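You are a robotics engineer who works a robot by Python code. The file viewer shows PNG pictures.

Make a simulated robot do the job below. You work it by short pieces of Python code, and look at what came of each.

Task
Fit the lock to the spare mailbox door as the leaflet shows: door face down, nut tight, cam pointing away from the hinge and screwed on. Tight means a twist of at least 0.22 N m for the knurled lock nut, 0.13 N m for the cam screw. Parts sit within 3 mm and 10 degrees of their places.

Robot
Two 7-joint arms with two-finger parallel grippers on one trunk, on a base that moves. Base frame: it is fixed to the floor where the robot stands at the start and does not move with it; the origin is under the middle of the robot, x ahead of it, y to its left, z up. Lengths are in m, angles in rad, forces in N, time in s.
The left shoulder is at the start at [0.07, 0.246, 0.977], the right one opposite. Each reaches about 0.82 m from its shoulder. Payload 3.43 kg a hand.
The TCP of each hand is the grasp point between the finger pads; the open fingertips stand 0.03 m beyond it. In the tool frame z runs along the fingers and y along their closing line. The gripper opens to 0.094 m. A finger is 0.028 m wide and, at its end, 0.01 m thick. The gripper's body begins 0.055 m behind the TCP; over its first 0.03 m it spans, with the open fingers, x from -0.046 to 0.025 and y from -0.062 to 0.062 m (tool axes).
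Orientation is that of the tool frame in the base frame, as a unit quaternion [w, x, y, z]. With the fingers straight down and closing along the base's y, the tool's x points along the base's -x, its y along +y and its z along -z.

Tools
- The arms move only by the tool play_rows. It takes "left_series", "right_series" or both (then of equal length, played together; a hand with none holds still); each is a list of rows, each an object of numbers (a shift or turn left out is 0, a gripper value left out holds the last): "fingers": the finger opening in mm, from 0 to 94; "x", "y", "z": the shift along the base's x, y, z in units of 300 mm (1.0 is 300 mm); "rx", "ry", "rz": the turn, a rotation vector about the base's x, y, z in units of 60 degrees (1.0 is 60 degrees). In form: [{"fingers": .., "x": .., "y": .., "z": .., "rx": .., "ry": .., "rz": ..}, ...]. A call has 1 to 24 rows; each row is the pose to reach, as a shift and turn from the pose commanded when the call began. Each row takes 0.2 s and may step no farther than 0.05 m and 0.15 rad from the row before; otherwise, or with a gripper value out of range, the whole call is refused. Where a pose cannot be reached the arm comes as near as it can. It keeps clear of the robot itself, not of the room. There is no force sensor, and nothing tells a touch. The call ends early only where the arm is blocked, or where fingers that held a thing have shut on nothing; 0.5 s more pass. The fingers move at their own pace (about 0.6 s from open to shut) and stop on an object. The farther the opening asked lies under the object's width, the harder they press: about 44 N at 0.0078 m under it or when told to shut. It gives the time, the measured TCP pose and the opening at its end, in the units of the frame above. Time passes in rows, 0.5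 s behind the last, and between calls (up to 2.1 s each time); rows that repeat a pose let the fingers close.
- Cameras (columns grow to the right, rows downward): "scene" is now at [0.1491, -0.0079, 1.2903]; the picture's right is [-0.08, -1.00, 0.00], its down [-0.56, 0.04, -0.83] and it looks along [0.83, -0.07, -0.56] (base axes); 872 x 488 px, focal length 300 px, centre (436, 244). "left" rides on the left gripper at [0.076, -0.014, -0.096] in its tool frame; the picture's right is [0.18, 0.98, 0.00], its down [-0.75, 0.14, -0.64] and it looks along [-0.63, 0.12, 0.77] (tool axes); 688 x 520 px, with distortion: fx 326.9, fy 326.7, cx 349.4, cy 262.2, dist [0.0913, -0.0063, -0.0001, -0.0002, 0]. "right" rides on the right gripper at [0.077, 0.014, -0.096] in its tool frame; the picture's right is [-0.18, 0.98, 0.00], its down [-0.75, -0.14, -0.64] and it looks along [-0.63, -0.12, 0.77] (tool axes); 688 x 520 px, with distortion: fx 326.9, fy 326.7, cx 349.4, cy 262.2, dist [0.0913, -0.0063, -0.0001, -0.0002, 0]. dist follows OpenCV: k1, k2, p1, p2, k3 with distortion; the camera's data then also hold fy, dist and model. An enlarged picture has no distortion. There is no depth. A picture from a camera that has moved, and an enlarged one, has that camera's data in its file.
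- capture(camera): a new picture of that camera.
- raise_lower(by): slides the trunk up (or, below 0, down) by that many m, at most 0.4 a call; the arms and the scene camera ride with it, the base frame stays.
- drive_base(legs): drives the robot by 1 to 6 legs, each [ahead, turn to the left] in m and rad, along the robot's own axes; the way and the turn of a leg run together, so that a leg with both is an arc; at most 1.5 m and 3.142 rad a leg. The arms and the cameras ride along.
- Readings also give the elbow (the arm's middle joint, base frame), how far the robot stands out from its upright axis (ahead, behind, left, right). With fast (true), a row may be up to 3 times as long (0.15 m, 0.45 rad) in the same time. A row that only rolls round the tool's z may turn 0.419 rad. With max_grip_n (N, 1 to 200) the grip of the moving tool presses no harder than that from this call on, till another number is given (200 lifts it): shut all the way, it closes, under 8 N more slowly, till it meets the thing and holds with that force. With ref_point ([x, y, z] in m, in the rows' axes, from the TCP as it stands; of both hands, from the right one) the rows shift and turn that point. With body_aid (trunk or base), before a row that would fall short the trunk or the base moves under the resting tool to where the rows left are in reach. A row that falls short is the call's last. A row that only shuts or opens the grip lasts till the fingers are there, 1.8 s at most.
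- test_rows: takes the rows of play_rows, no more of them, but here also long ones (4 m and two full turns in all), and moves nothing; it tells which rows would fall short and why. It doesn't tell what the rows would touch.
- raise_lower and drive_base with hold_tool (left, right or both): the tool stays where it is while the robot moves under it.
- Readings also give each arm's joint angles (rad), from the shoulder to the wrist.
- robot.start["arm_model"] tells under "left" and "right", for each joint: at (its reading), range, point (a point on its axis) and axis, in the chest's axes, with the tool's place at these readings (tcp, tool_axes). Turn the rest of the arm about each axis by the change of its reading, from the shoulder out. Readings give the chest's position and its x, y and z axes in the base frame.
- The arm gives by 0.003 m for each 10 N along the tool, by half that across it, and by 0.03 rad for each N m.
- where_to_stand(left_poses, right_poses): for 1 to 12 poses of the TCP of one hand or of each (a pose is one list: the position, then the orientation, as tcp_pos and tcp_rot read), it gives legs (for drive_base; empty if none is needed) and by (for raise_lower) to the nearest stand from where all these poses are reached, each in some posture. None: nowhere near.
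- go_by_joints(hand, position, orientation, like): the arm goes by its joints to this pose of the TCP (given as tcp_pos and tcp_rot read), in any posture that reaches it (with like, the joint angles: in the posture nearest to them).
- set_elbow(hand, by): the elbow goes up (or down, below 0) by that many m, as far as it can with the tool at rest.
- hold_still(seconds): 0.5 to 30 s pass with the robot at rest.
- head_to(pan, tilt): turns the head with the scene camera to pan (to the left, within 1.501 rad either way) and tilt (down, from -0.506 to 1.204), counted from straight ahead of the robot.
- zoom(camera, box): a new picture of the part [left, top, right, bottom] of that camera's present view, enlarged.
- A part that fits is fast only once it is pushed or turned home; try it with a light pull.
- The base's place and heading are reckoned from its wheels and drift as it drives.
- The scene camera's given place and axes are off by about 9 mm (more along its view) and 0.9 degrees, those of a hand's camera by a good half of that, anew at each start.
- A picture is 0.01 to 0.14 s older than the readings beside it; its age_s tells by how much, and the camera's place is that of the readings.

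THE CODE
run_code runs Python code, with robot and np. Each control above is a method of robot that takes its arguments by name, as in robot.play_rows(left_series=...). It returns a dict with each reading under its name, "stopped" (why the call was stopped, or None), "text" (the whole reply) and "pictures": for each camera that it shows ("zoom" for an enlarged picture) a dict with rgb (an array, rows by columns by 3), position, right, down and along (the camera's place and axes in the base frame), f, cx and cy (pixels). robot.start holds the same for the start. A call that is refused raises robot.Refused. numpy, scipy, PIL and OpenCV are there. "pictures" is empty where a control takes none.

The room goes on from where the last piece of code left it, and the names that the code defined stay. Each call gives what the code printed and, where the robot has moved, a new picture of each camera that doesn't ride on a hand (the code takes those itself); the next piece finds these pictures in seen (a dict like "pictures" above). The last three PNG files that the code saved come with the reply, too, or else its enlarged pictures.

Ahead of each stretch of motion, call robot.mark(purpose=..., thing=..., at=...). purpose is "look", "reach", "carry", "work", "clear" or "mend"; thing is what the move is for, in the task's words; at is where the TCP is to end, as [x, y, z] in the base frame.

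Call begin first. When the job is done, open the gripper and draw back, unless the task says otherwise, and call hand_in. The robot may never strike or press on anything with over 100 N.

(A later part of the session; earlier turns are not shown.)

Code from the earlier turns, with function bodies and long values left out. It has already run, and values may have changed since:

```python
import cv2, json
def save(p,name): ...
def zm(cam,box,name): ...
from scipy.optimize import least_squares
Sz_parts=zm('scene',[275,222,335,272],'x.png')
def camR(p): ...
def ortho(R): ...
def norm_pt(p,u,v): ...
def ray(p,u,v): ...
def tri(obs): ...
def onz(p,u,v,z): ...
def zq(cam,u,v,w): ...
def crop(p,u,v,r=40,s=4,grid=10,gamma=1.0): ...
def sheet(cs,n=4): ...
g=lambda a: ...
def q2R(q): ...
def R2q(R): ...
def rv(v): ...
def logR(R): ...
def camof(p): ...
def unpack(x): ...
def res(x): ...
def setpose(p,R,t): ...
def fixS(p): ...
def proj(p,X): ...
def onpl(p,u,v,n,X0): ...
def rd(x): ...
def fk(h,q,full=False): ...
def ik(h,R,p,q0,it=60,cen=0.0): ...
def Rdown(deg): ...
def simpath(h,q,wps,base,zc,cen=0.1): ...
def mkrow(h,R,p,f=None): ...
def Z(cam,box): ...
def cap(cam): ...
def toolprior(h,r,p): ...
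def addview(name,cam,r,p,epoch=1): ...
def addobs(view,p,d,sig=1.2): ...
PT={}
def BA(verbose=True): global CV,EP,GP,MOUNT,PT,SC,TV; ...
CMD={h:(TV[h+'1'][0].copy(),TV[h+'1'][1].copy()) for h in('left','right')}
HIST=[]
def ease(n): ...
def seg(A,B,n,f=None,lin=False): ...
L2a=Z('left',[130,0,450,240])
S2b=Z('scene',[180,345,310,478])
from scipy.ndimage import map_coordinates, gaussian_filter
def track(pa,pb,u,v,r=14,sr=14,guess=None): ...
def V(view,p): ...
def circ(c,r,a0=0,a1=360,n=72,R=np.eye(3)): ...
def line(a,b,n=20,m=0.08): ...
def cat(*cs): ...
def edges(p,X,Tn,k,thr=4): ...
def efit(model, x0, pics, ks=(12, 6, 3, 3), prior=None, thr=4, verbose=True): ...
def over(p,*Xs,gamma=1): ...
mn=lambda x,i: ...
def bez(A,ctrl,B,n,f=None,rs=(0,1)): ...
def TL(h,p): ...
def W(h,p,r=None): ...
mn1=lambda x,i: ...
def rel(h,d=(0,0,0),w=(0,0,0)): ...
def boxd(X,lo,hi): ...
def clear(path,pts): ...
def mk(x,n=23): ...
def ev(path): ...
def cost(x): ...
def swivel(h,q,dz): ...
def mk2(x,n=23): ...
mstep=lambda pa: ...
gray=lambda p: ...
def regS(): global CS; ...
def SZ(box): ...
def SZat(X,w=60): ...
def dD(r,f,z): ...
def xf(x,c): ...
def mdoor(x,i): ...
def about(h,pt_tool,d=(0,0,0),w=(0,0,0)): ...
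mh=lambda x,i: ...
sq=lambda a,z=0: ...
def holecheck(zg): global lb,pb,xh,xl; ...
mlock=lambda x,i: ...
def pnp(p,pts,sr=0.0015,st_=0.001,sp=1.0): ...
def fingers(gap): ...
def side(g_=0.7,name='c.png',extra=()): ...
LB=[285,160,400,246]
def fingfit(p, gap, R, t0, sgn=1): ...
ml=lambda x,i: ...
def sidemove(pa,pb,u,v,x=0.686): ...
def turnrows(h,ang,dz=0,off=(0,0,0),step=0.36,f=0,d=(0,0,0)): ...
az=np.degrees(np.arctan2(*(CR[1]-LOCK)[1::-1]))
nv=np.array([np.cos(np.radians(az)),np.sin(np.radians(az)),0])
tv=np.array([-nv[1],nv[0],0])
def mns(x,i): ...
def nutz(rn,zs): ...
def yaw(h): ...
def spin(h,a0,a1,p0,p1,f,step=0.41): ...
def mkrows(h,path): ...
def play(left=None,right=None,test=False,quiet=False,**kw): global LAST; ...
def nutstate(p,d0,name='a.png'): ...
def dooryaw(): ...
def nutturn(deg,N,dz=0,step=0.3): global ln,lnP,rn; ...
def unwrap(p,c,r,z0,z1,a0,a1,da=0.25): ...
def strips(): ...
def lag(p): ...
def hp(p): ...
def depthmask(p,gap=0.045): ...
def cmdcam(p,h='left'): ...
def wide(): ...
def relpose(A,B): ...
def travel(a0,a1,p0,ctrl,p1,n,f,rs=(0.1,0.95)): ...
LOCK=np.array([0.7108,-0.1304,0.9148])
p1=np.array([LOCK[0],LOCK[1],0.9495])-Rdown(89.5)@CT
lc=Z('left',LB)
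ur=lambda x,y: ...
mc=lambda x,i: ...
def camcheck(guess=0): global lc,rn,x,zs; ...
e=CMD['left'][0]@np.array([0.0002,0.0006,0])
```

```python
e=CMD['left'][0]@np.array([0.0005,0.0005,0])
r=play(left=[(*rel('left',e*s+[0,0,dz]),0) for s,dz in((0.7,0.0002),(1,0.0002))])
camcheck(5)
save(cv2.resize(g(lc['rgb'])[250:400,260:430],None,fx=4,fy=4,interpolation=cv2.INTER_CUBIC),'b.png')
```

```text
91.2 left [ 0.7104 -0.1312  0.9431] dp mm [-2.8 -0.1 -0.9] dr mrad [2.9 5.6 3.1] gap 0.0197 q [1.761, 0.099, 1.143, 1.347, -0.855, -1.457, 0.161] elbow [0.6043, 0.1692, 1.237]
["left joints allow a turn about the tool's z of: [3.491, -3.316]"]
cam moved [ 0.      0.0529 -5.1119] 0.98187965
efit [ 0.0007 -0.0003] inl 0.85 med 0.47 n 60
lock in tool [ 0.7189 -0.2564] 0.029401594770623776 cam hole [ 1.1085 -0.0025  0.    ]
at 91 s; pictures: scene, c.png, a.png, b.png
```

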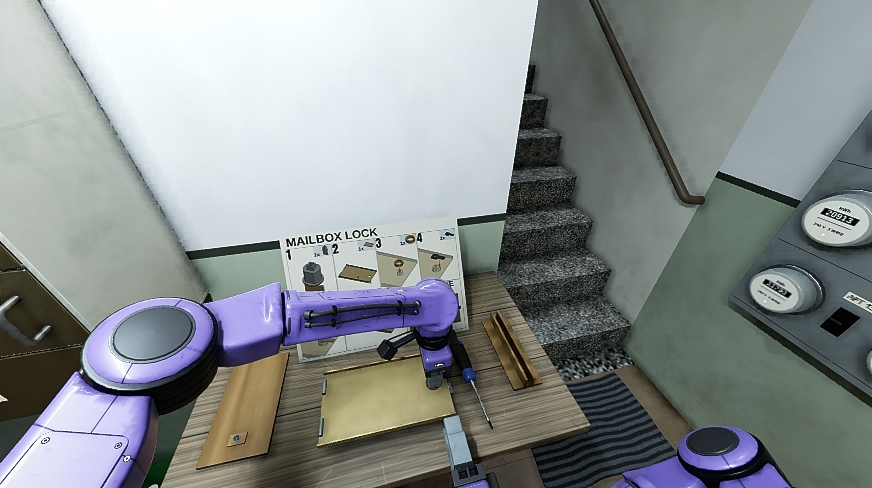

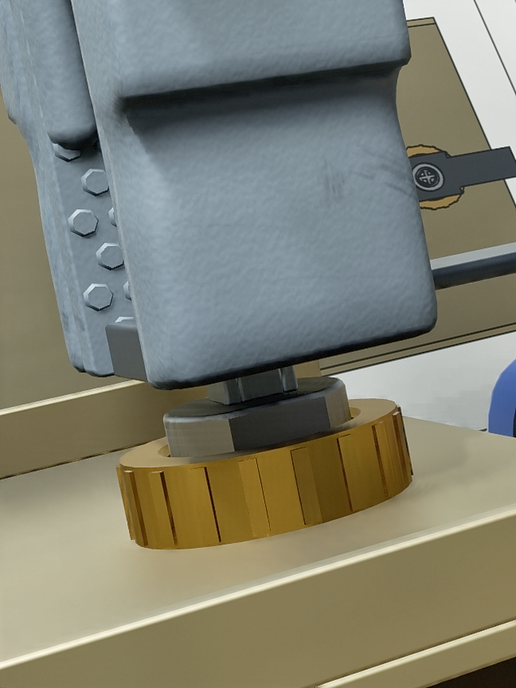

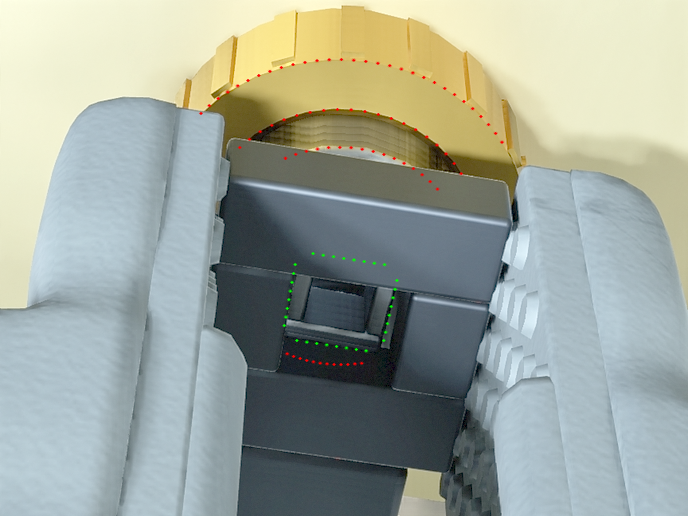

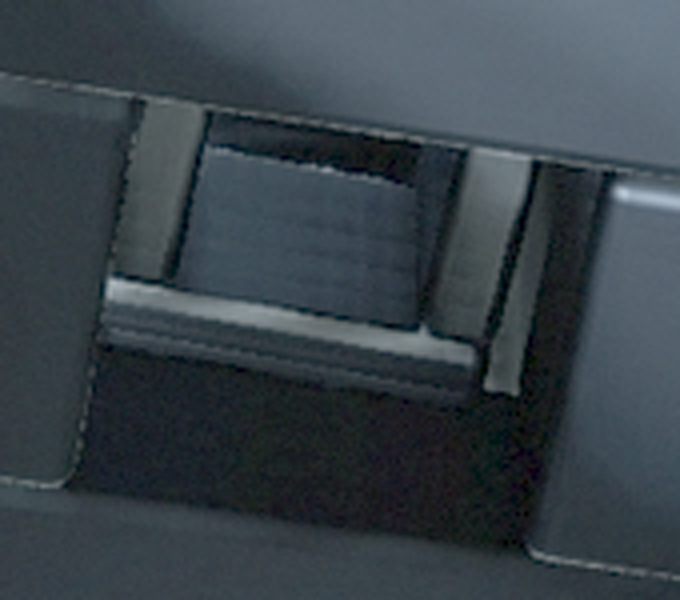

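```python
e=CMD['left'][0]@np.array([-0.0008,-0.0015,0])
r=play(left=seg(CMD['left'],rel('left',e+[0,0,-0.0068]),4,0))
camcheck(9.8)
```

```text
92.3 left [ 0.7105 -0.1312  0.9389] dp mm [-1.2  0.7  1.7] dr mrad [4.2 1.4 3.1] gap 0.0197 q [1.756, 0.094, 1.136, 1.346, -0.867, -1.447, 0.162] elbow [0.6082, 0.1662, 1.2366]
["left joints allow a turn about the tool's z of: [3.316, -3.316]"]
cam moved [ 0.     -0.2701 -9.6737] 0.9678991
efit [ 0.0009 -0.0002] inl 0.89 med 0.42 n 45
lock in tool [ 0.8537 -0.2392] 0.024839749544587578 cam hole [ 1.1085 -0.0025  0.    ]
at 92 s; pictures: scene, c.png, a.png
```

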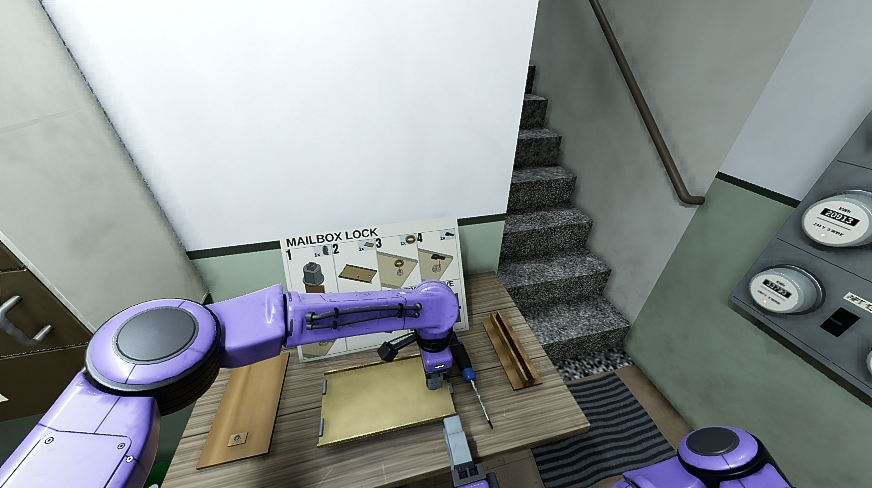

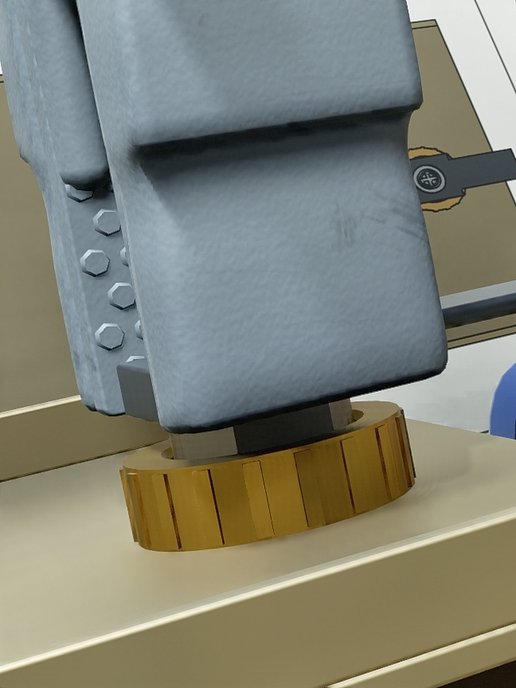

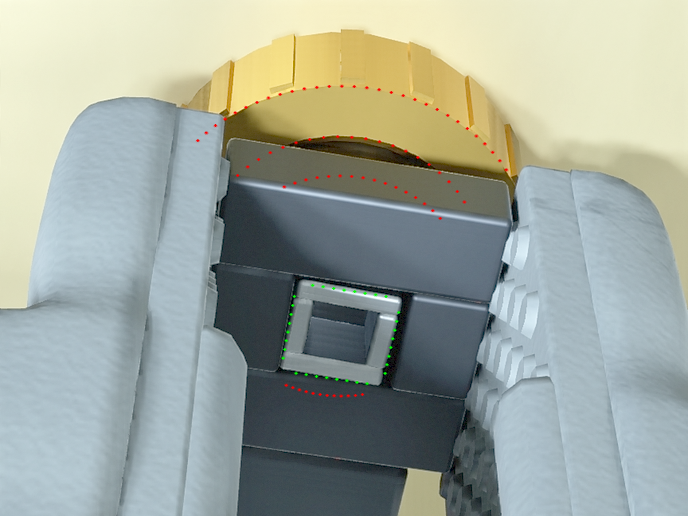

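```python
SCR=PT['screw'].copy();print(SCR)
p0=CMD['left'][1]+[-0.0005,0,0.001]
path=[(Rdown(89.5),p0,27)]*2+travel(89.5,195,p0,[p0+[0,0,0.07],[SCR[0],SCR[1],0.99]],[SCR[0],SCR[1],0.918],16,27,rs=(0.05,0.98))
assert play(left=path,test=True)
robot.mark(purpose='reach',thing='cam screw',at=[float(SCR[0]),float(SCR[1]),0.906])
r=play(left=path)
L13=cap('left');ST13=r;ls=Z('left',[285,135,400,221]);save(ls,'a.png');rn=side();regS();ss=SZat(SCR);save(np.vstack([ss['rgb'],SZat(LOCK)['rgb']]),'b.png')
```

```text
[0.7022 0.2508 0.8791]
every row is in reach
96.3 left [0.702  0.2517 0.9167] dp mm [-0.2  0.9 -1.3] dr mrad [ 1.5  4.2 -1.2] gap 0.0265 q [2.3, 1.122, 0.457, 1.984, -1.103, -1.255, 1.431] elbow [0.4797, 0.4456, 1.2666]
["left joints allow a turn about the tool's z of: [4.538, -3.316]"]
regS n 13 med px 0.14 rot [-0.6467 -0.1197 -0.3821] shift at table [-0.0503  0.1418 -0.4749]
at 96 s; pictures: scene, a.png, c.png, b.png
```

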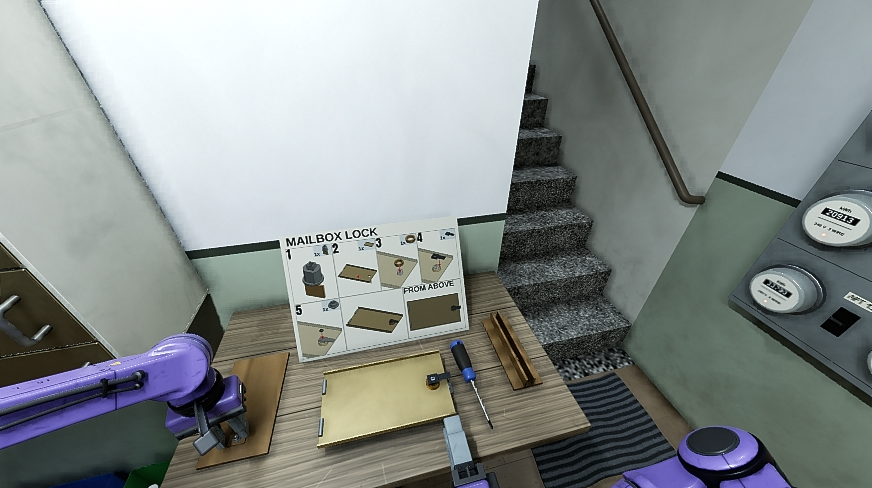

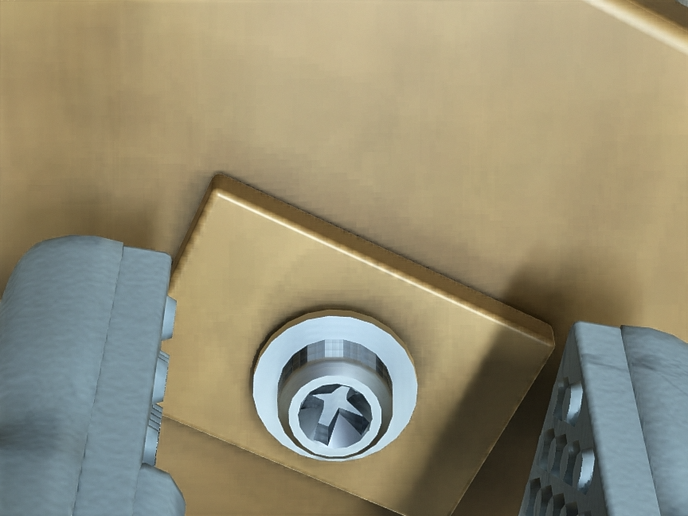

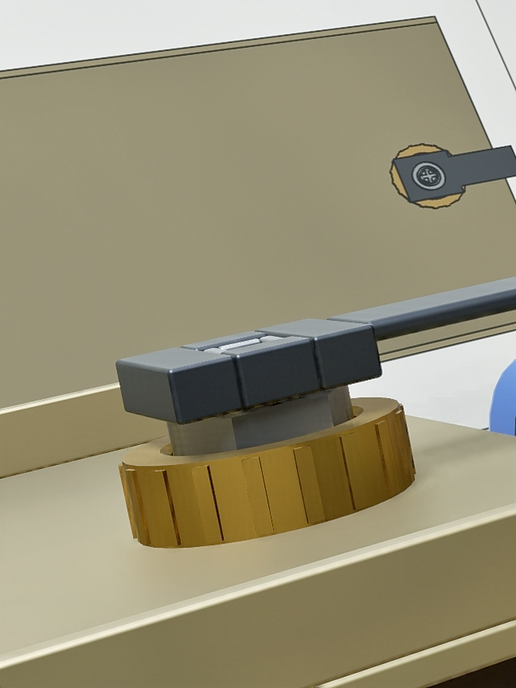

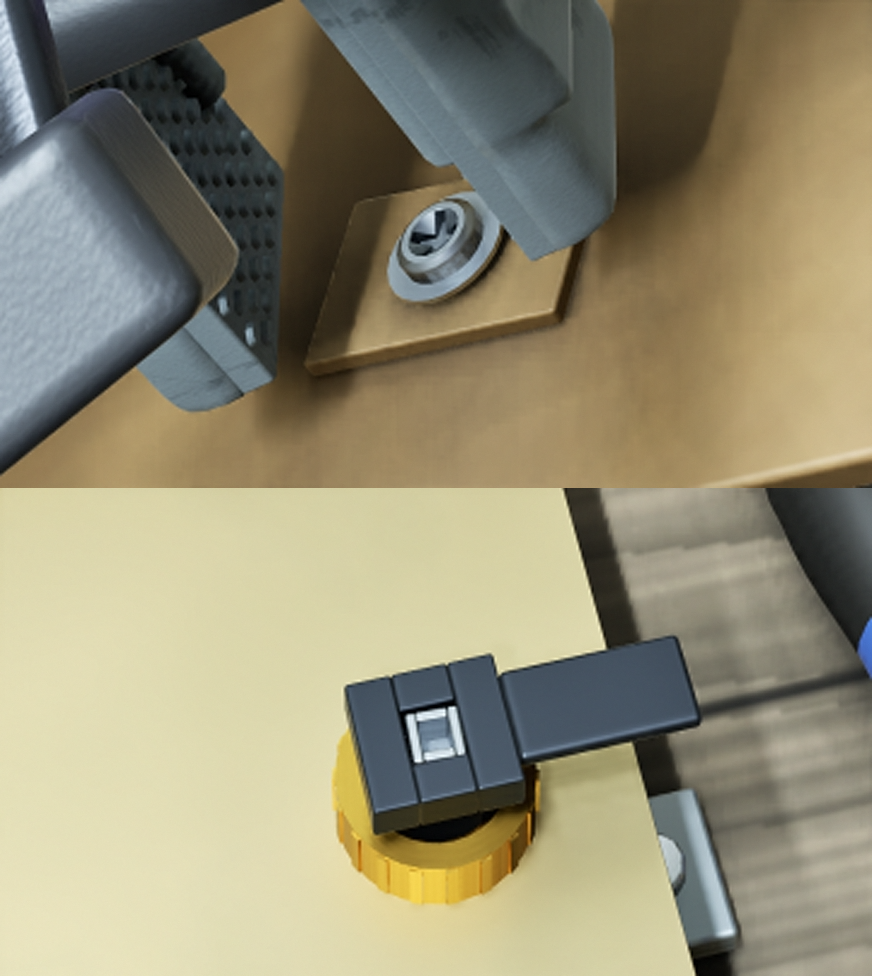

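```python
Rt,tt=toolprior('left',ST13,L13);print(tt,CMD['left'][1])
p=TL('left',ls);zt=0.5*(tt[2]+CMD['left'][1][2])-SCR[2]
c=onz(p,335,416,zt);print(c*1e3)
ms=lambda x,i:cat(circ([x[0],x[1],zt],x[2],n=40),circ([x[0],x[1],zt],x[3],n=40),circ([x[0],x[1],zt+x[4]],x[5],-150,150,60),circ([x[0],x[1],zt+x[4]],x[6],-70,70,24),circ([x[0],x[1],zt+x[7]],x[5],-60,50,20))
xsw=efit(ms,[c[0],c[1],0.0036,0.0028,0.0048,0.0066,0.0045,0.006],[p],ks=(4,3,2,2));print(xsw*1e3,zt)
save(cv2.resize(over(p,ms(xsw,0))[290:480,230:440],None,fx=3.5,fy=3.5,interpolation=cv2.INTER_CUBIC),'a.png')
zh=zt+SCR[2]-PT['hold_fr'][2]
a_,b_=onz(p,215,189,zh),onz(p,556,347,zh);print('holder width',np.linalg.norm(a_-b_),np.linalg.norm(PT['hold_fr']-PT['hold_fl']),zh)
print('world',Rt@np.r_[xsw[:2],zt]+tt)
```

```text
[0.7021 0.2509 0.9169] [0.7022 0.2508 0.918 ]
[-1.7365 -0.2371 38.3269]
efit [-0.0018 -0.0003  0.0036  0.0029  0.0045  0.0067  0.0043  0.0055] inl 0.82 med 0.37 n 183
[-1.7526 -0.2646  3.6213  2.8542  4.5223  6.683   4.2821  5.5439] 0.038326915613369206
holder width 0.02988197783833676 0.02969197090930572 0.04636463494940968
world [0.7037 0.2512 0.8786]
at 96 s; pictures: a.png
```

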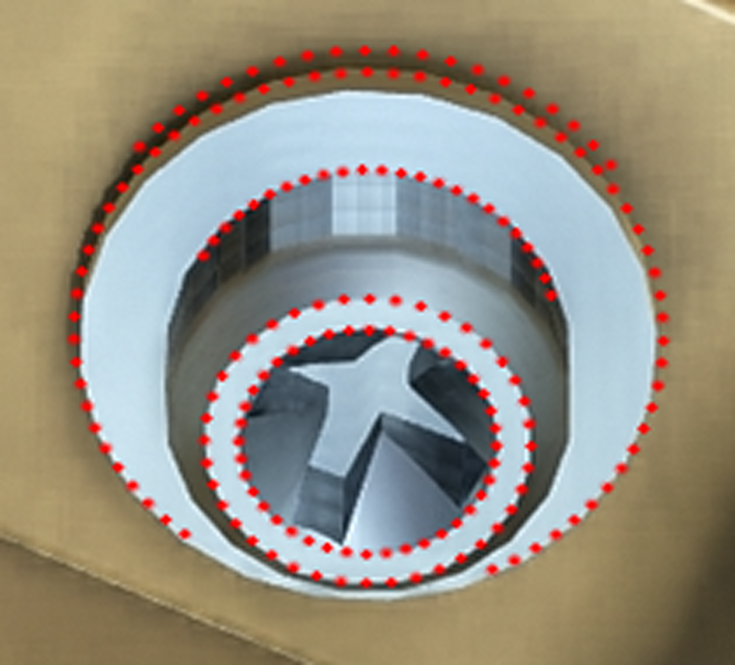

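```python
lw=W('left',Z('left',[100,0,600,340]));ks=['tray_near_left','tray_near_right','tray_far_left','tray_far_right','screw','hold_fr','hold_fl']
save(over(lw,[PT[k] for k in ks]),'a.png')
sw=SZ([160,385,270,460]);SCW=np.array([[GP[0],y,GP[3]] for y in(-GP[1],-GP[2],GP[2],GP[1])])@Rt.T+tt
save(over(sw,SCW,[SCR],gamma=0.6),'b.png');print(proj(sw,SCW),proj(sw,SCR),proj(lw,[PT[k] for k in ks]))
```

```text
[[596.1103 174.5832]
 [516.4584 208.7118]
 [312.9502 295.9094]
 [224.9998 333.5937]] [[570.7037 343.7279]] [[536.8485 246.6194]
 [181.1453  60.3745]
 [288.3544 548.0643]
 [ 77.134  499.3012]
 [331.6902 276.8313]
 [279.3008 271.6064]
 [357.7619 304.2926]]
at 96 s; pictures: a.png, b.png
```

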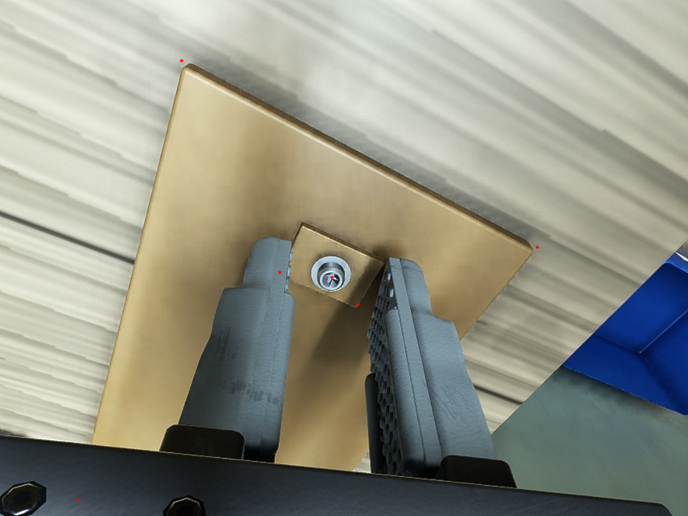

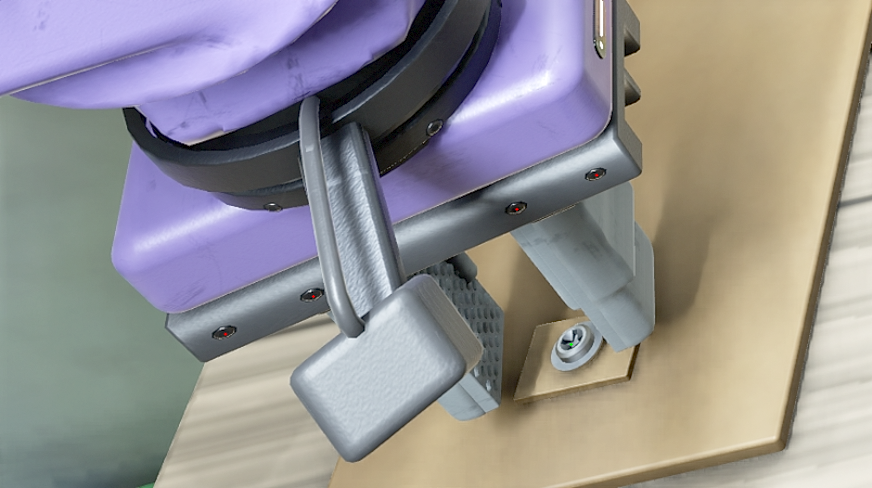

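```python
v1=W('left',ls);v2=V('left2',L2a);v3=V('scene0',Sz_parts);v4=ss
print(tri([(v1,335,416),(v2,346.5,33)]),tri([(v1,335,416),(v2,346.5,33),(v3,385,349),(v4,435,228)]),tri([(v2,346.5,33),(v3,385,349)]))
def marc(c,r,p,half,n):
    a=np.degrees(np.arctan2(*(p['position']-c)[1::-1]));return circ(c,r,a-half,a+half,n)
VS=[v1,v2,v3,v4]
def msw(x,i):
    c=np.array(x[:3]);return cat(circ(c,0.0036,n=24),circ(c,0.00285,n=24),marc(c-[0,0,x[3]],0.00655,VS[i],120,30))
c=tri([(v1,335,416),(v2,346.5,33),(v3,385,349),(v4,435,228)])[0]
xw=efit(msw,[*c,0.0042],VS,ks=(2,1.5))
cs=[]
for i,p in enumerate(VS):
    u,v=proj(p,xw[:3]-[0,0,0.003])[0];rr=(100,50,50,100)[i];s_=400//(2*rr)
    q=dict(p);q['rgb']=cv2.resize(cv2.getRectSubPix(p['rgb'],(2*rr,2*rr),(float(u),float(v))),None,fx=s_,fy=s_,interpolation=cv2.INTER_CUBIC)
    q['f']=p['f']*s_;q['cx']=(p['cx']-u)*s_+199.5;q['cy']=(p['cy']-v)*s_+199.5;cs.append(over(q,msw(xw,i)))
save(sheet(cs,2),'a.png')
```

```text
(array([0.7022, 0.2508, 0.8811]), array([0.0003, 0.0003])) (array([0.7029, 0.2508, 0.8794]), array([0.0004, 0.0007, 0.0005, 0.0008])) (array([0.7022, 0.2508, 0.8792]), array([0., 0.]))
efit [0.7034 0.251  0.879  0.0047] inl 0.65 med 0.56 n 284
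at 96 s; pictures: a.png
```

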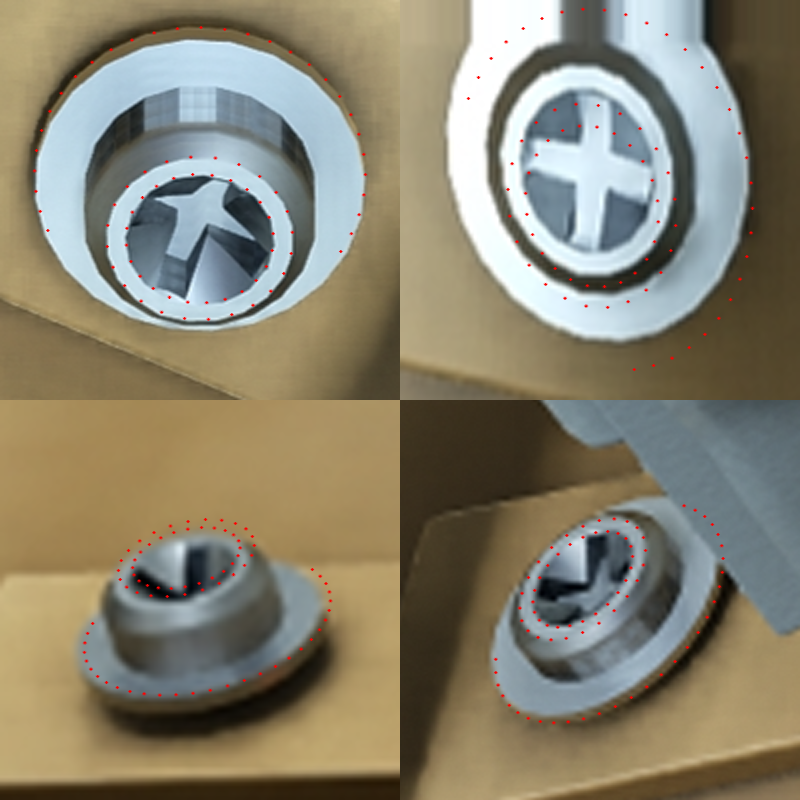

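```python
pn=Z('scene',[180,345,310,478])
for n,uv in dict(tray_nr=(522,398),tray_nl=(256,458),tray_fr=(598,30),leaflet=(638,65),seam=(199,341),cab=(84,168),hold_nr=(436,362),hold_nl=(372,374),screw=(404,343)).items():
    u,v,c=track(S2b,pn,*uv,12,8);print(n,round(u-uv[0],2),round(v-uv[1],2),round(float(c),2))
p=TL('left',ls)
for zh in(0.045,0.046,0.047):
    a_,b_=onz(p,215,189,zh),onz(p,556,347,zh);f1,f2=onz(p,170,419,zh),onz(p,400,513,zh)
    e=(b_-a_)/np.linalg.norm(b_-a_);n=np.array([-e[1],e[0],0]);dep=((f1+f2)/2-a_)@n;cen=(a_+b_)/2+n*dep/2
    o,d=ray(p,335,416);t=((cen-o)[:2]@d[:2])/(d[:2]@d[:2]);print(zh,'width',np.linalg.norm(b_-a_)*1e3,'depth',dep*1e3,'centre',cen*1e3,'screw top if centred',(o+d*t)*1e3)
save(np.vstack([S2b['rgb'][250:488,230:600],pn['rgb'][250:488,230:600]]),'a.png')
```

```text
tray_nr -0.3 -3.16 0.97
tray_nl 0.06 -3.98 0.92
tray_fr 0.62 -1.66 0.94
leaflet -0.85 -0.3 0.93
seam -1.73 3.14 0.51
cab 0 0 0.0
hold_nr -0.1 -3.15 0.93
hold_nl 0 0 0.0
screw 0 0 0.0
0.045 width 29.59324272916561 depth 19.641153902194713 centre [-1.5951 -0.3174 45.    ] screw top if centred [-1.5861 -0.2612 38.0705]
0.046 width 29.804826866957224 depth 19.781583143142083 centre [-2.1527 -0.2285 46.    ] screw top if centred [-2.1436 -0.1719 39.0209]
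0.047 width 30.016411004748846 depth 19.92201238408947 centre [-2.7102 -0.1396 47.    ] screw top if centred [-2.701  -0.0826 39.9714]
at 96 s; pictures: a.png
```

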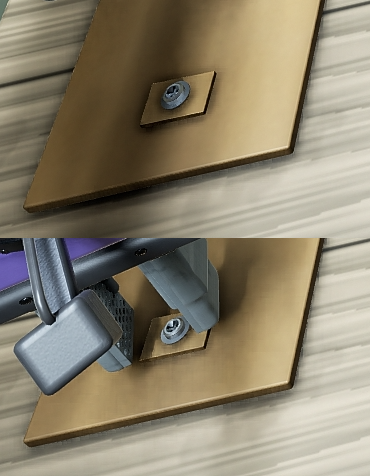

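```python
swA=sw;ttA=tt.copy();RtA=Rt.copy();SCT=np.r_[xsw[:2],zt];SCWD=RtA@SCT+ttA
B=rel('left',CMD['left'][0]@np.array([-0.00175,-0.00026,0])+[0,0,-0.0116])
r=play(left=seg(CMD['left'],B,4,18))
def ring(p,zg,g0=None):
    p=TL('left',p);best=None
    for dx in np.arange(-2,2.1,0.5):
        for dy in np.arange(-1.5,1.6,0.5):
            c=np.array([dx*1e-3,dy*1e-3,zg])+(0 if g0 is None else np.r_[g0[:2],0]);G_=gray(p).astype(float)
            f=lambda r_:map_coordinates(G_,proj(p,circ(c,r_,n=40)[0]).T[::-1],order=1,mode='nearest')
            a=f(0.00322);sc=np.abs(a-f(0.0024)).mean()+np.abs(a-f(0.004)).mean()-2*a.std()
            if best is None or sc>best[0]: best=(sc,c)
    x=efit(lambda x,i:cat(circ([x[0],x[1],zg],0.00362,n=40),circ([x[0],x[1],zg],0.00285,n=40)),best[1][:2],[p],ks=(3,2),verbose=False)
    return np.r_[x,zg]
ls=Z('left',LB);sw=SZ([160,385,270,460]);Rt,tt=toolprior('left',r,cap('left'))
ds=[]
u0,v0,c0_=track(swA,sw,782,440,14,8);off=np.array([u0-782,v0-440]);print(off,c0_)
uvs=[]
for X in SCW:
    u,v=proj(swA,X)[0];gs=proj(swA,X+B[1]-HIST[-2][1][1])[0];u2,v2,c=track(swA,sw,u,v,13,12,gs);uvs.append((X,np.array([u2,v2])-off,c))
print([np.round(c,2) for _,_,c in uvs])
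ct=ring(ls,0.0267);uvc=proj(TL('left',ls),ct)[0]
def rs(x):
    R=rv(x[:3])@RtA;t=ttA+x[3:]
    r_=[(proj(sw,R@(RtA.T@(X-ttA))+t)[0]-uv)/0.25 for X,uv,c in uvs if c>0.85]
    r_+=[(proj(TL('left',ls),R.T@(SCWD-t))[0]-uvc)/0.7,logR(R@Rt.T)/0.0012,(t-tt)/0.0007]
    return np.concatenate(r_)
s=least_squares(rs,np.r_[0,0,0,tt-ttA],x_scale=1e-3);print(s.x*1e3,np.sqrt(np.diag(np.linalg.inv(s.jac.T@s.jac)))*1e3)
sct=(rv(s.x[:3])@RtA).T@(SCWD-ttA-s.x[3:]);print('screw top in tool',sct*1e3)
save(over(TL('left',ls),circ(sct,0.0036,n=30)),'a.png');save(SZat(SCR),'b.png')
```

```text
97.5 left [0.7039 0.2511 0.9052] dp mm [-0.1  0.1 -1.2] dr mrad [-0.8  6.  -0.9] gap 0.0189 q [2.262, 1.108, 0.457, 1.967, -1.124, -1.213, 1.419] elbow [0.4861, 0.4417, 1.2657]
["left joints allow a turn about the tool's z of: [4.538, -3.316]"]
[0.3453 0.0283] 0.99212945
[np.float32(0.99), np.float32(0.88), np.float32(0.9), np.float32(0.94)]
[ -1.9604   1.0488   2.267    1.1501   0.7003 -12.1811] [0.7402 0.5657 0.7641 0.138  0.0978 0.2332]
screw top in tool [-0.459  -0.5793 26.1498]
at 98 s; pictures: scene, a.png, b.png
```

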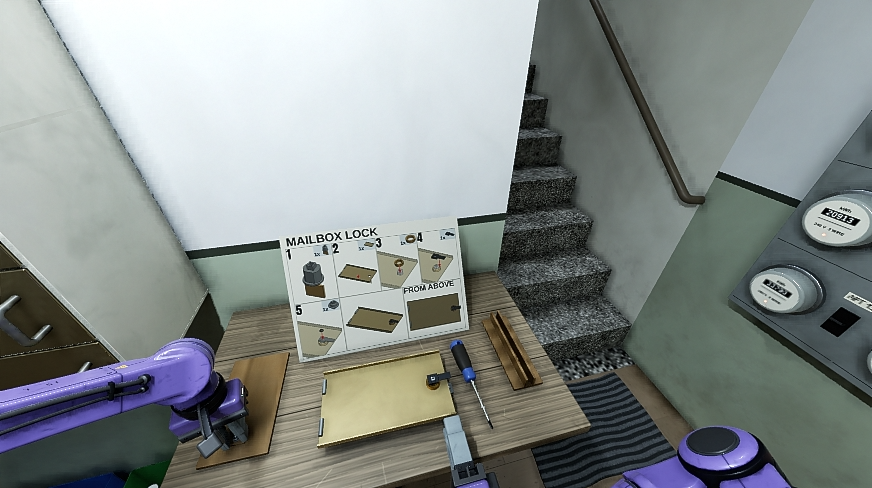

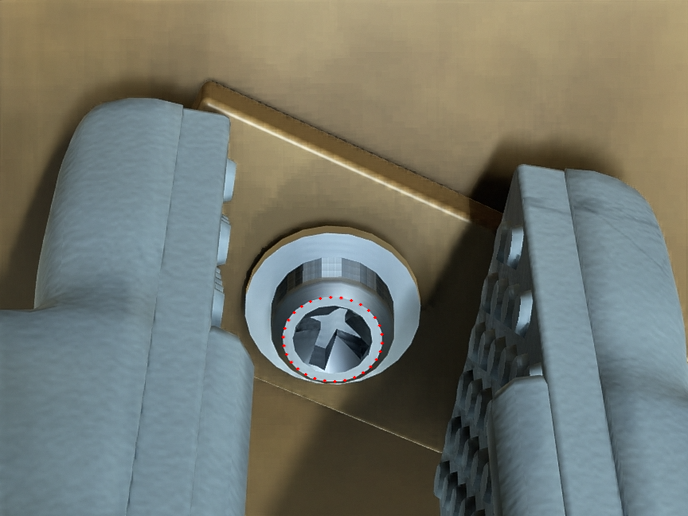

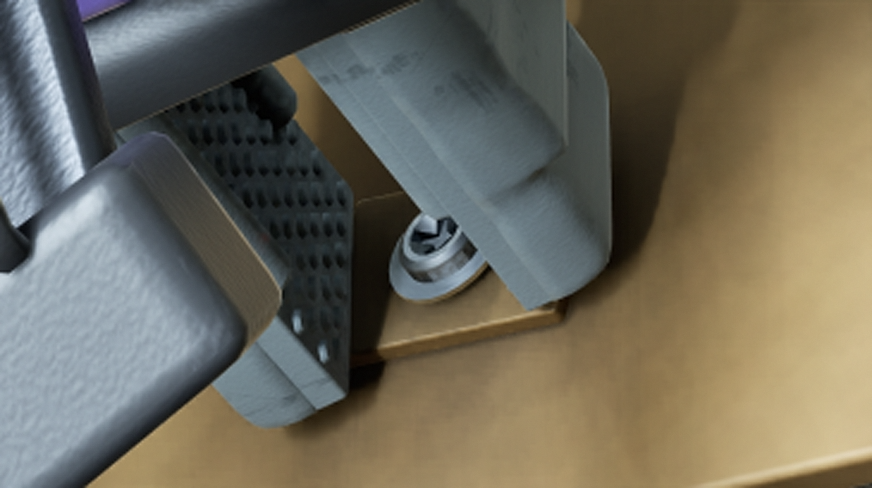

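```python
B=rel('left',CMD['left'][0]@np.array([-0.0003,-0.0005,0])+[0,0,0.0002])
r=play(left=[(*B,18),(*B,0)],max_grip_n=10)
ls=Z('left',LB);save(ls,'a.png');save(SZat(SCR),'b.png')
```

```text
98.6 left [0.703  0.252  0.9056] dp mm [-1.4  1.4 -1. ] dr mrad [-0.8  6.  -0.9] gap 0.0077 q [2.264, 1.107, 0.457, 1.969, -1.122, -1.213, 1.421] elbow [0.4886, 0.4472, 1.267]
["left joints allow a turn about the tool's z of: [4.538, -3.316]"]
at 99 s; pictures: scene, a.png, b.png
```

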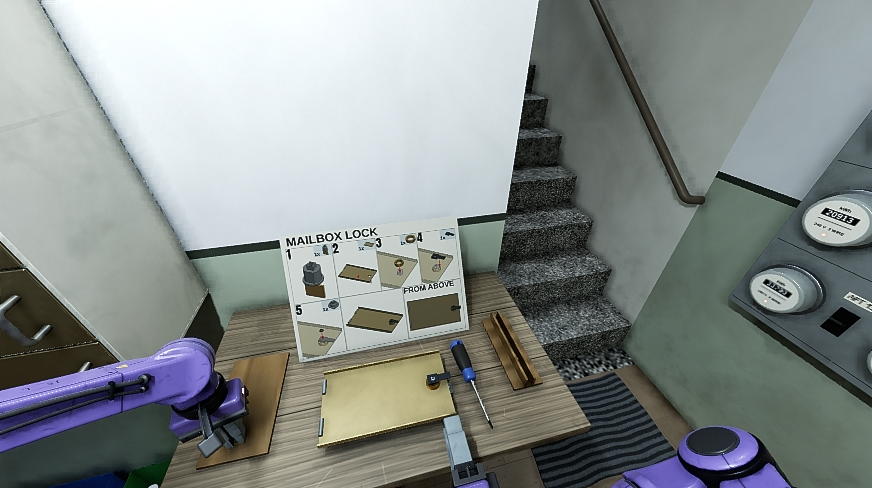

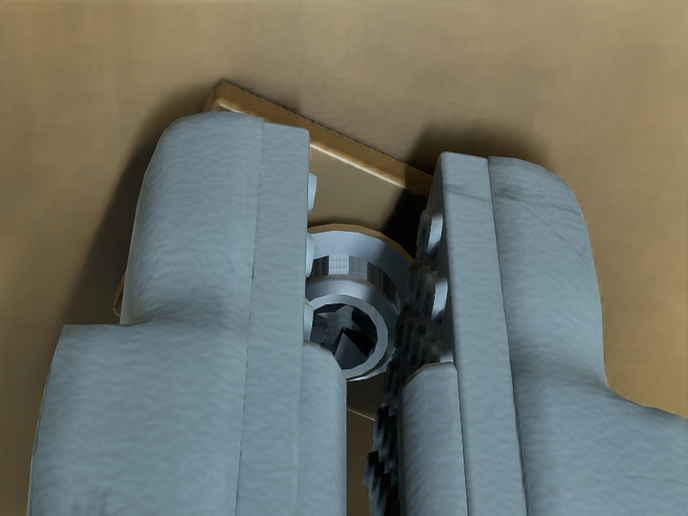

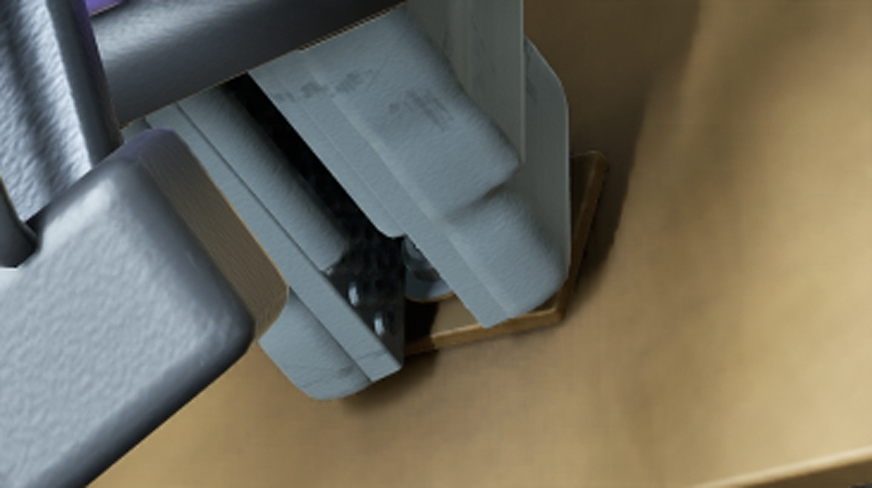

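```python
lsG=ls
p0=CMD['left'][1].copy();p1=np.array([LOCK[0]+0.0003,LOCK[1]-0.0008,0.960]);pu=p0+[0,0,0.014]
path=[(CMD['left'][0],p0+[0,0,0.005],0),(CMD['left'][0],pu,0)]+travel(195,255,pu,[pu+[0,0,0.08],p1+[0,0,0.05]],p1,14,0,rs=(0,0.95))
path+=[path[-1]]
assert play(left=path,test=True)
robot.mark(purpose='carry',thing='cam screw',at=[float(p1[0]),float(p1[1]),0.949])
r=play(left=path)
ls=Z('left',LB);save(g(ls['rgb']),'a.png');rn=side();L14=cap('left');ST14=r
```

```text
every row is in reach
Traceback (most recent call last):
  File "code90", line 8, in <module>
    r=play(left=path)
  File "code59", line 23, in play
    r=robot.play_rows(**a,**kw);LAST=r
Refused: row 9 steps farther than a row can; nothing moved
at 99 s; pictures: scene
```

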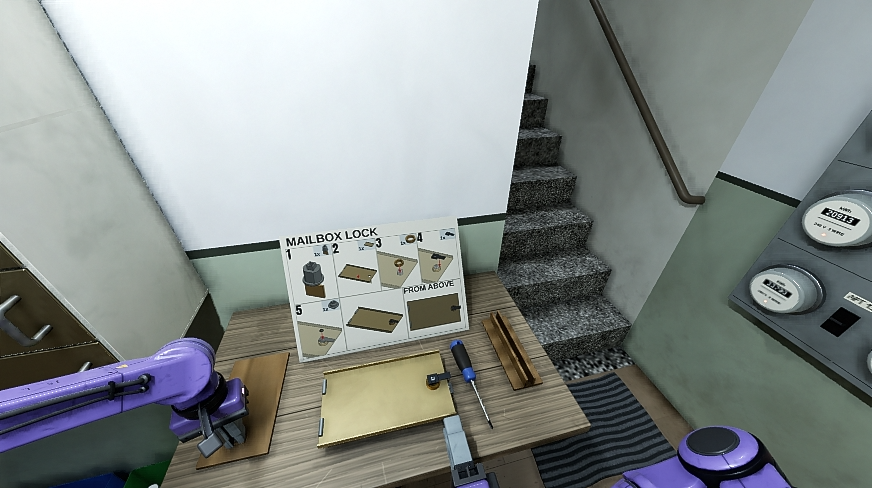

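```python
path=[(CMD['left'][0],p0+[0,0,0.005],0),(CMD['left'][0],pu,0)]+travel(195,255,pu,[pu+[0,0,0.06],p1+[0,0,0.04]],p1,16,0,rs=(0,0.95))
path+=[path[-1]]
r=play(left=path)
ls=Z('left',LB);save(g(ls['rgb']),'a.png');rn=side();L14=cap('left');ST14=r
```

```text
102.8 left [ 0.7108 -0.1289  0.9595] dp mm [-0.3  2.3 -0.5] dr mrad [-5.2  3.5 -2. ] gap 0.0077 q [2.087, -0.099, 0.745, 1.37, -0.415, -1.141, 2.742] elbow [0.5695, 0.1238, 1.3191]
["left joints allow a turn about the tool's z of: [6.283, -0.524]"]
at 103 s; pictures: scene, a.png, c.png
```

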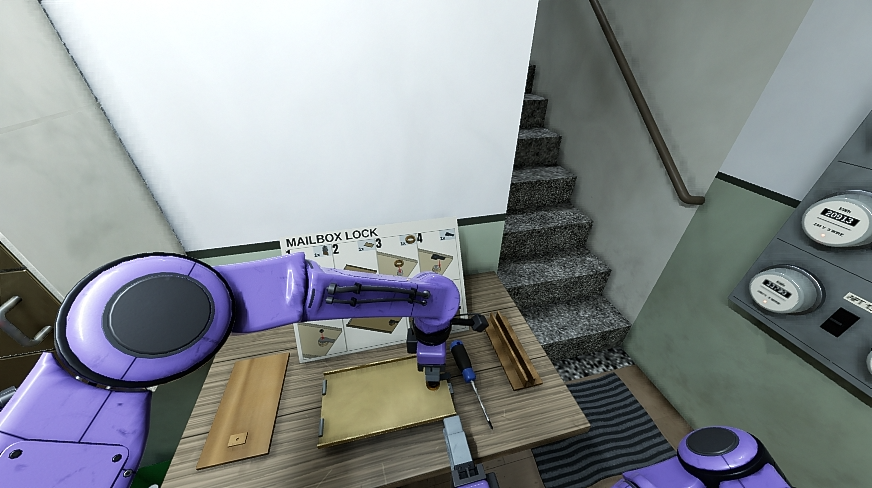

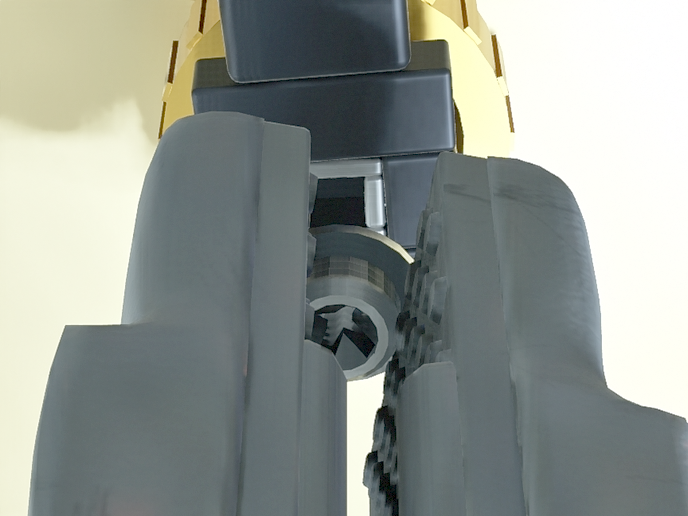

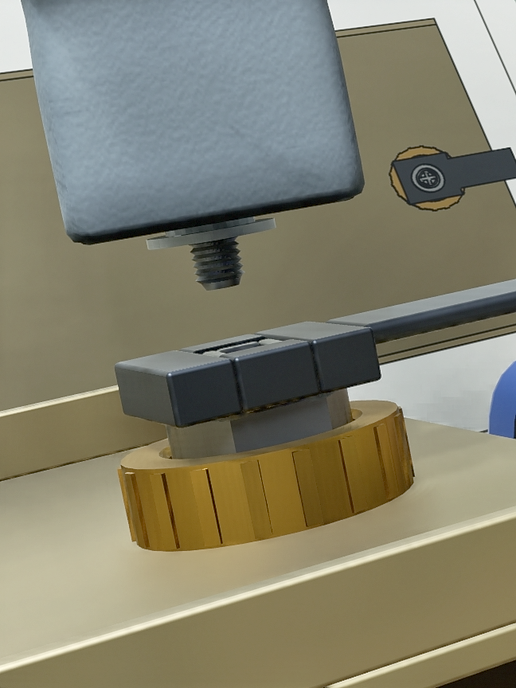

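```python
def sp(p,x,y): X=onpl(p,*ur(x,y),nv,LOCK)-LOCK;return np.array([X@tv,X[2]])*1e3
def bigside(p,name='b.png',box=(150,200,350,400)):
    im=np.ascontiguousarray(np.rot90(g(p['rgb'])));save(crop(im,(box[0]+box[2])/2,(box[1]+box[3])/2,(box[2]-box[0])//2,4),name)
bigside(rn,box=(130,190,330,390))
xs=efit(lambda x,i:cat(circ(LOCK*[1,1,0]+tv*x[0]+[0,0,x[1]],0.0145,az-80,az+80,40),circ(LOCK*[1,1,0]+tv*x[0]+[0,0,x[1]-0.0083],0.0147,az-80,az+80,40)),[0,0.905],[rn],ks=(5,3,2))
print('tv',tv,'tip',sp(rn,222,286),'washer',sp(rn,147,244),sp(rn,275,223),'square',sp(rn,247,347))
p=TL('left',ls)
x=efit(lambda x,i:cat(circ([x[0],x[1],0.0262],0.00362,-40,170,30),circ([x[0],x[1],0.0262],0.00285,-50,170,30)),[0,0],[p],ks=(5,3,2));print('head',x*1e3)
for z in(0.043,0.044,0.045): print(z,[onz(p,*uv,z)[:2]*1e3 for uv in[(364,176),(381,157)]])
```

```text
efit [-0.0003  0.9047] inl 0.86 med 0.28 n 57
tv [-0.2924 -0.9563  0.    ] tip [-1.5348  7.3851] washer [-8.0693 13.3401] [ 5.0277 13.2578] square [-0.2395  0.2091]
efit [-0.0003 -0.0002] inl 0.95 med 0.18 n 59
head [-0.2593 -0.1869]
0.043 [array([4.0428, 1.0437]), array([5.8738, 2.0486])]
0.044 [array([3.5181, 1.1438]), array([5.3624, 2.156 ])]
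0.045 [array([2.9933, 1.2439]), array([4.8509, 2.2633])]
at 103 s; pictures: b.png
```

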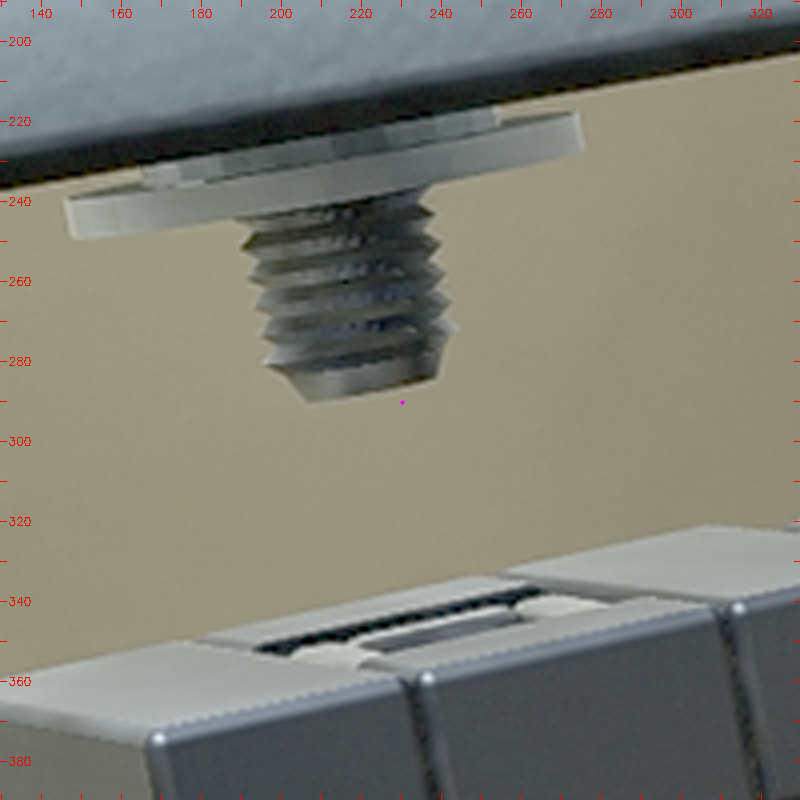

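```python
rnS=rn;tip0=sp(rn,222.5,287)-np.array([xs[0],xs[1]-0.9049])*1e3
B=rel('left',CMD['left'][0]@np.array([0.0007,-0.0003,0])+[0,0,-0.0056])
r=play(left=seg(CMD['left'],B,3,0)+[(*B,0)])
def nutref(rn): 
    x=efit(lambda x,i:cat(circ(LOCK*[1,1,0]+tv*x[0]+[0,0,x[1]],0.0145,az-80,az+80,40),circ(LOCK*[1,1,0]+tv*x[0]+[0,0,x[1]-0.0083],0.0147,az-80,az+80,40)),[0,0.9049],[rn],ks=(6,3,2),verbose=False)
    return np.array([x[0],x[1]-0.9049])*1e3
def scheck(gz):
    global rn,ls
    rn=side();ls=Z('left',LB);u,v=ur(150,240);u2,v2,c=track(rnS,rn,u,v,9,25,guess=(u-gz*9.6,v+gz*1.5+8))
    uf,vf=ur(358,185);u3,v3,c3=track(rnS,rn,uf,vf,16,30,guess=(uf-gz*9.9,vf+gz*1.5+8))
    ref=nutref(rn);d=sp(rn,v2,687-u2)-sp(rn,v,687-u);d3=(sp(rn,v3,687-u3)-sp(rn,vf,687-uf))*0.96;tip=tip0+d-ref
    print('tip lateral, height mm',tip,round(float(c),2),' by finger',tip0+d3-ref,round(float(c3),2))
    zs=0.0435+(tip[1]-tip0[1])*1e-3;p=TL('left',ls)
    m=lambda x,i:cat(circ([x[0],x[1],zs+0.0097],0.0145,-95,-55,14),circ([x[0],x[1],zs+0.0097],0.0145,25,70,14))
    x=efit(m,[0,0],[p],ks=(10,5,3,2));print('lock in tool',x*1e3,'(head -0.26,-0.19)');save(over(p,m(x,0),xf([x[0],x[1],zs,0,0,-0.26],sq(0.00375)),gamma=0.6),'a.png')
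scheck(5.6)
```

```text
103.8 left [ 0.7102 -0.1314  0.9544] dp mm [-1.   0.6  0. ] dr mrad [-5.2  3.5 -2. ] gap 0.0077 q [2.077, -0.108, 0.74, 1.363, -0.419, -1.133, 2.74] elbow [0.5693, 0.1235, 1.3168]
["left joints allow a turn about the tool's z of: [6.283, -0.524]"]
tip lateral, height mm [0.5251 2.7235] 0.89  by finger [0.4443 2.8395] 0.98
efit [ 0.0008 -0.0006] inl 0.48 med 1.12 n 23
lock in tool [ 0.816  -0.5786] (head -0.26,-0.19)
at 104 s; pictures: scene, c.png, a.png
```

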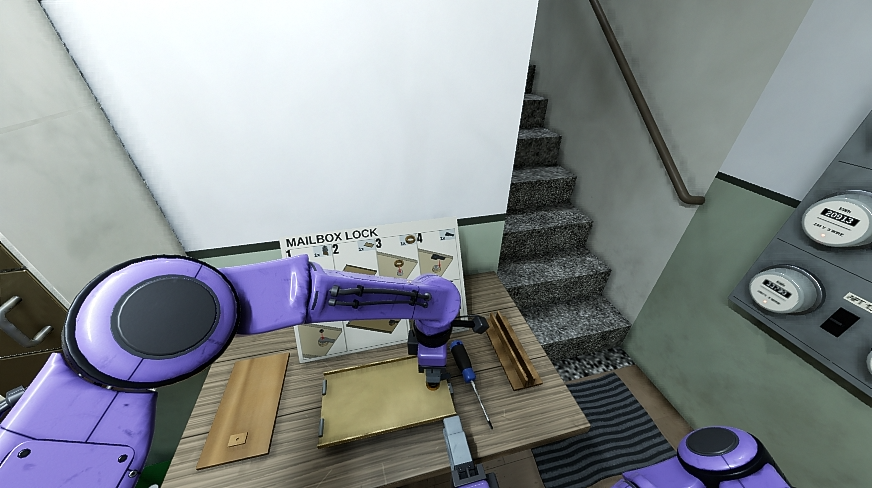

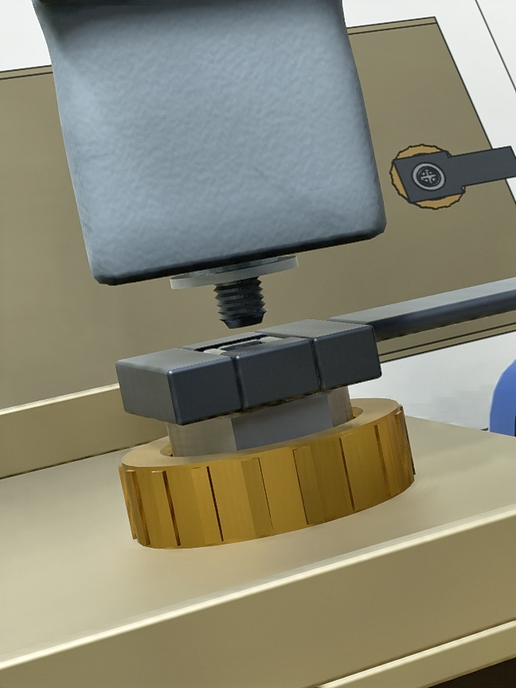

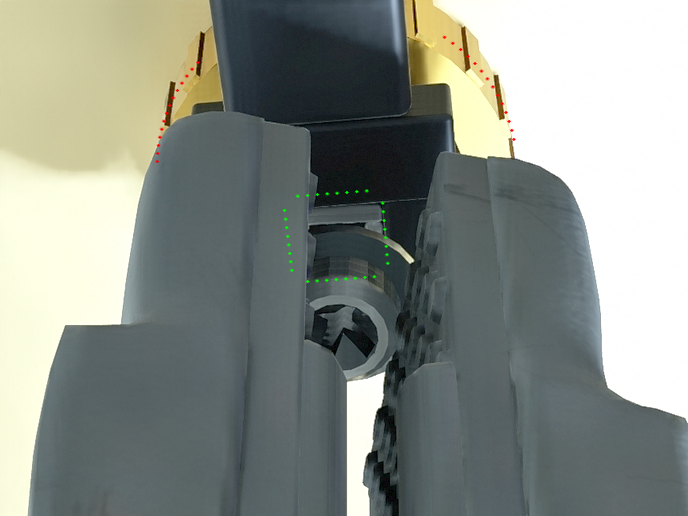

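```python
e=CMD['left'][0]@np.array([-0.0004,-0.00045,0])
r=play(left=[(*rel('left',e+[0,0,-dz]),0) for dz in(0.0008,0.002,0.0032,0.0044)])
scheck(9.2);bigside(rn,box=(150,260,350,460))
```

```text
104.8 left [ 0.7117 -0.1309  0.9506] dp mm [-0.   0.8  0.6] dr mrad [-5.2  3.5 -2. ] gap 0.0077 q [2.07, -0.11, 0.735, 1.361, -0.424, -1.124, 2.735] elbow [0.5712, 0.1244, 1.3112]
["left joints allow a turn about the tool's z of: [6.283, -0.524]"]
tip lateral, height mm [ 0.2066 -1.6903] 0.88  by finger [ 0.049  -1.2845] 0.96
efit [ 0.0011 -0.0008] inl 0.45 med 1.12 n 20
lock in tool [ 1.0727 -0.7608] (head -0.26,-0.19)
at 105 s; pictures: scene, c.png, a.png, b.png
```

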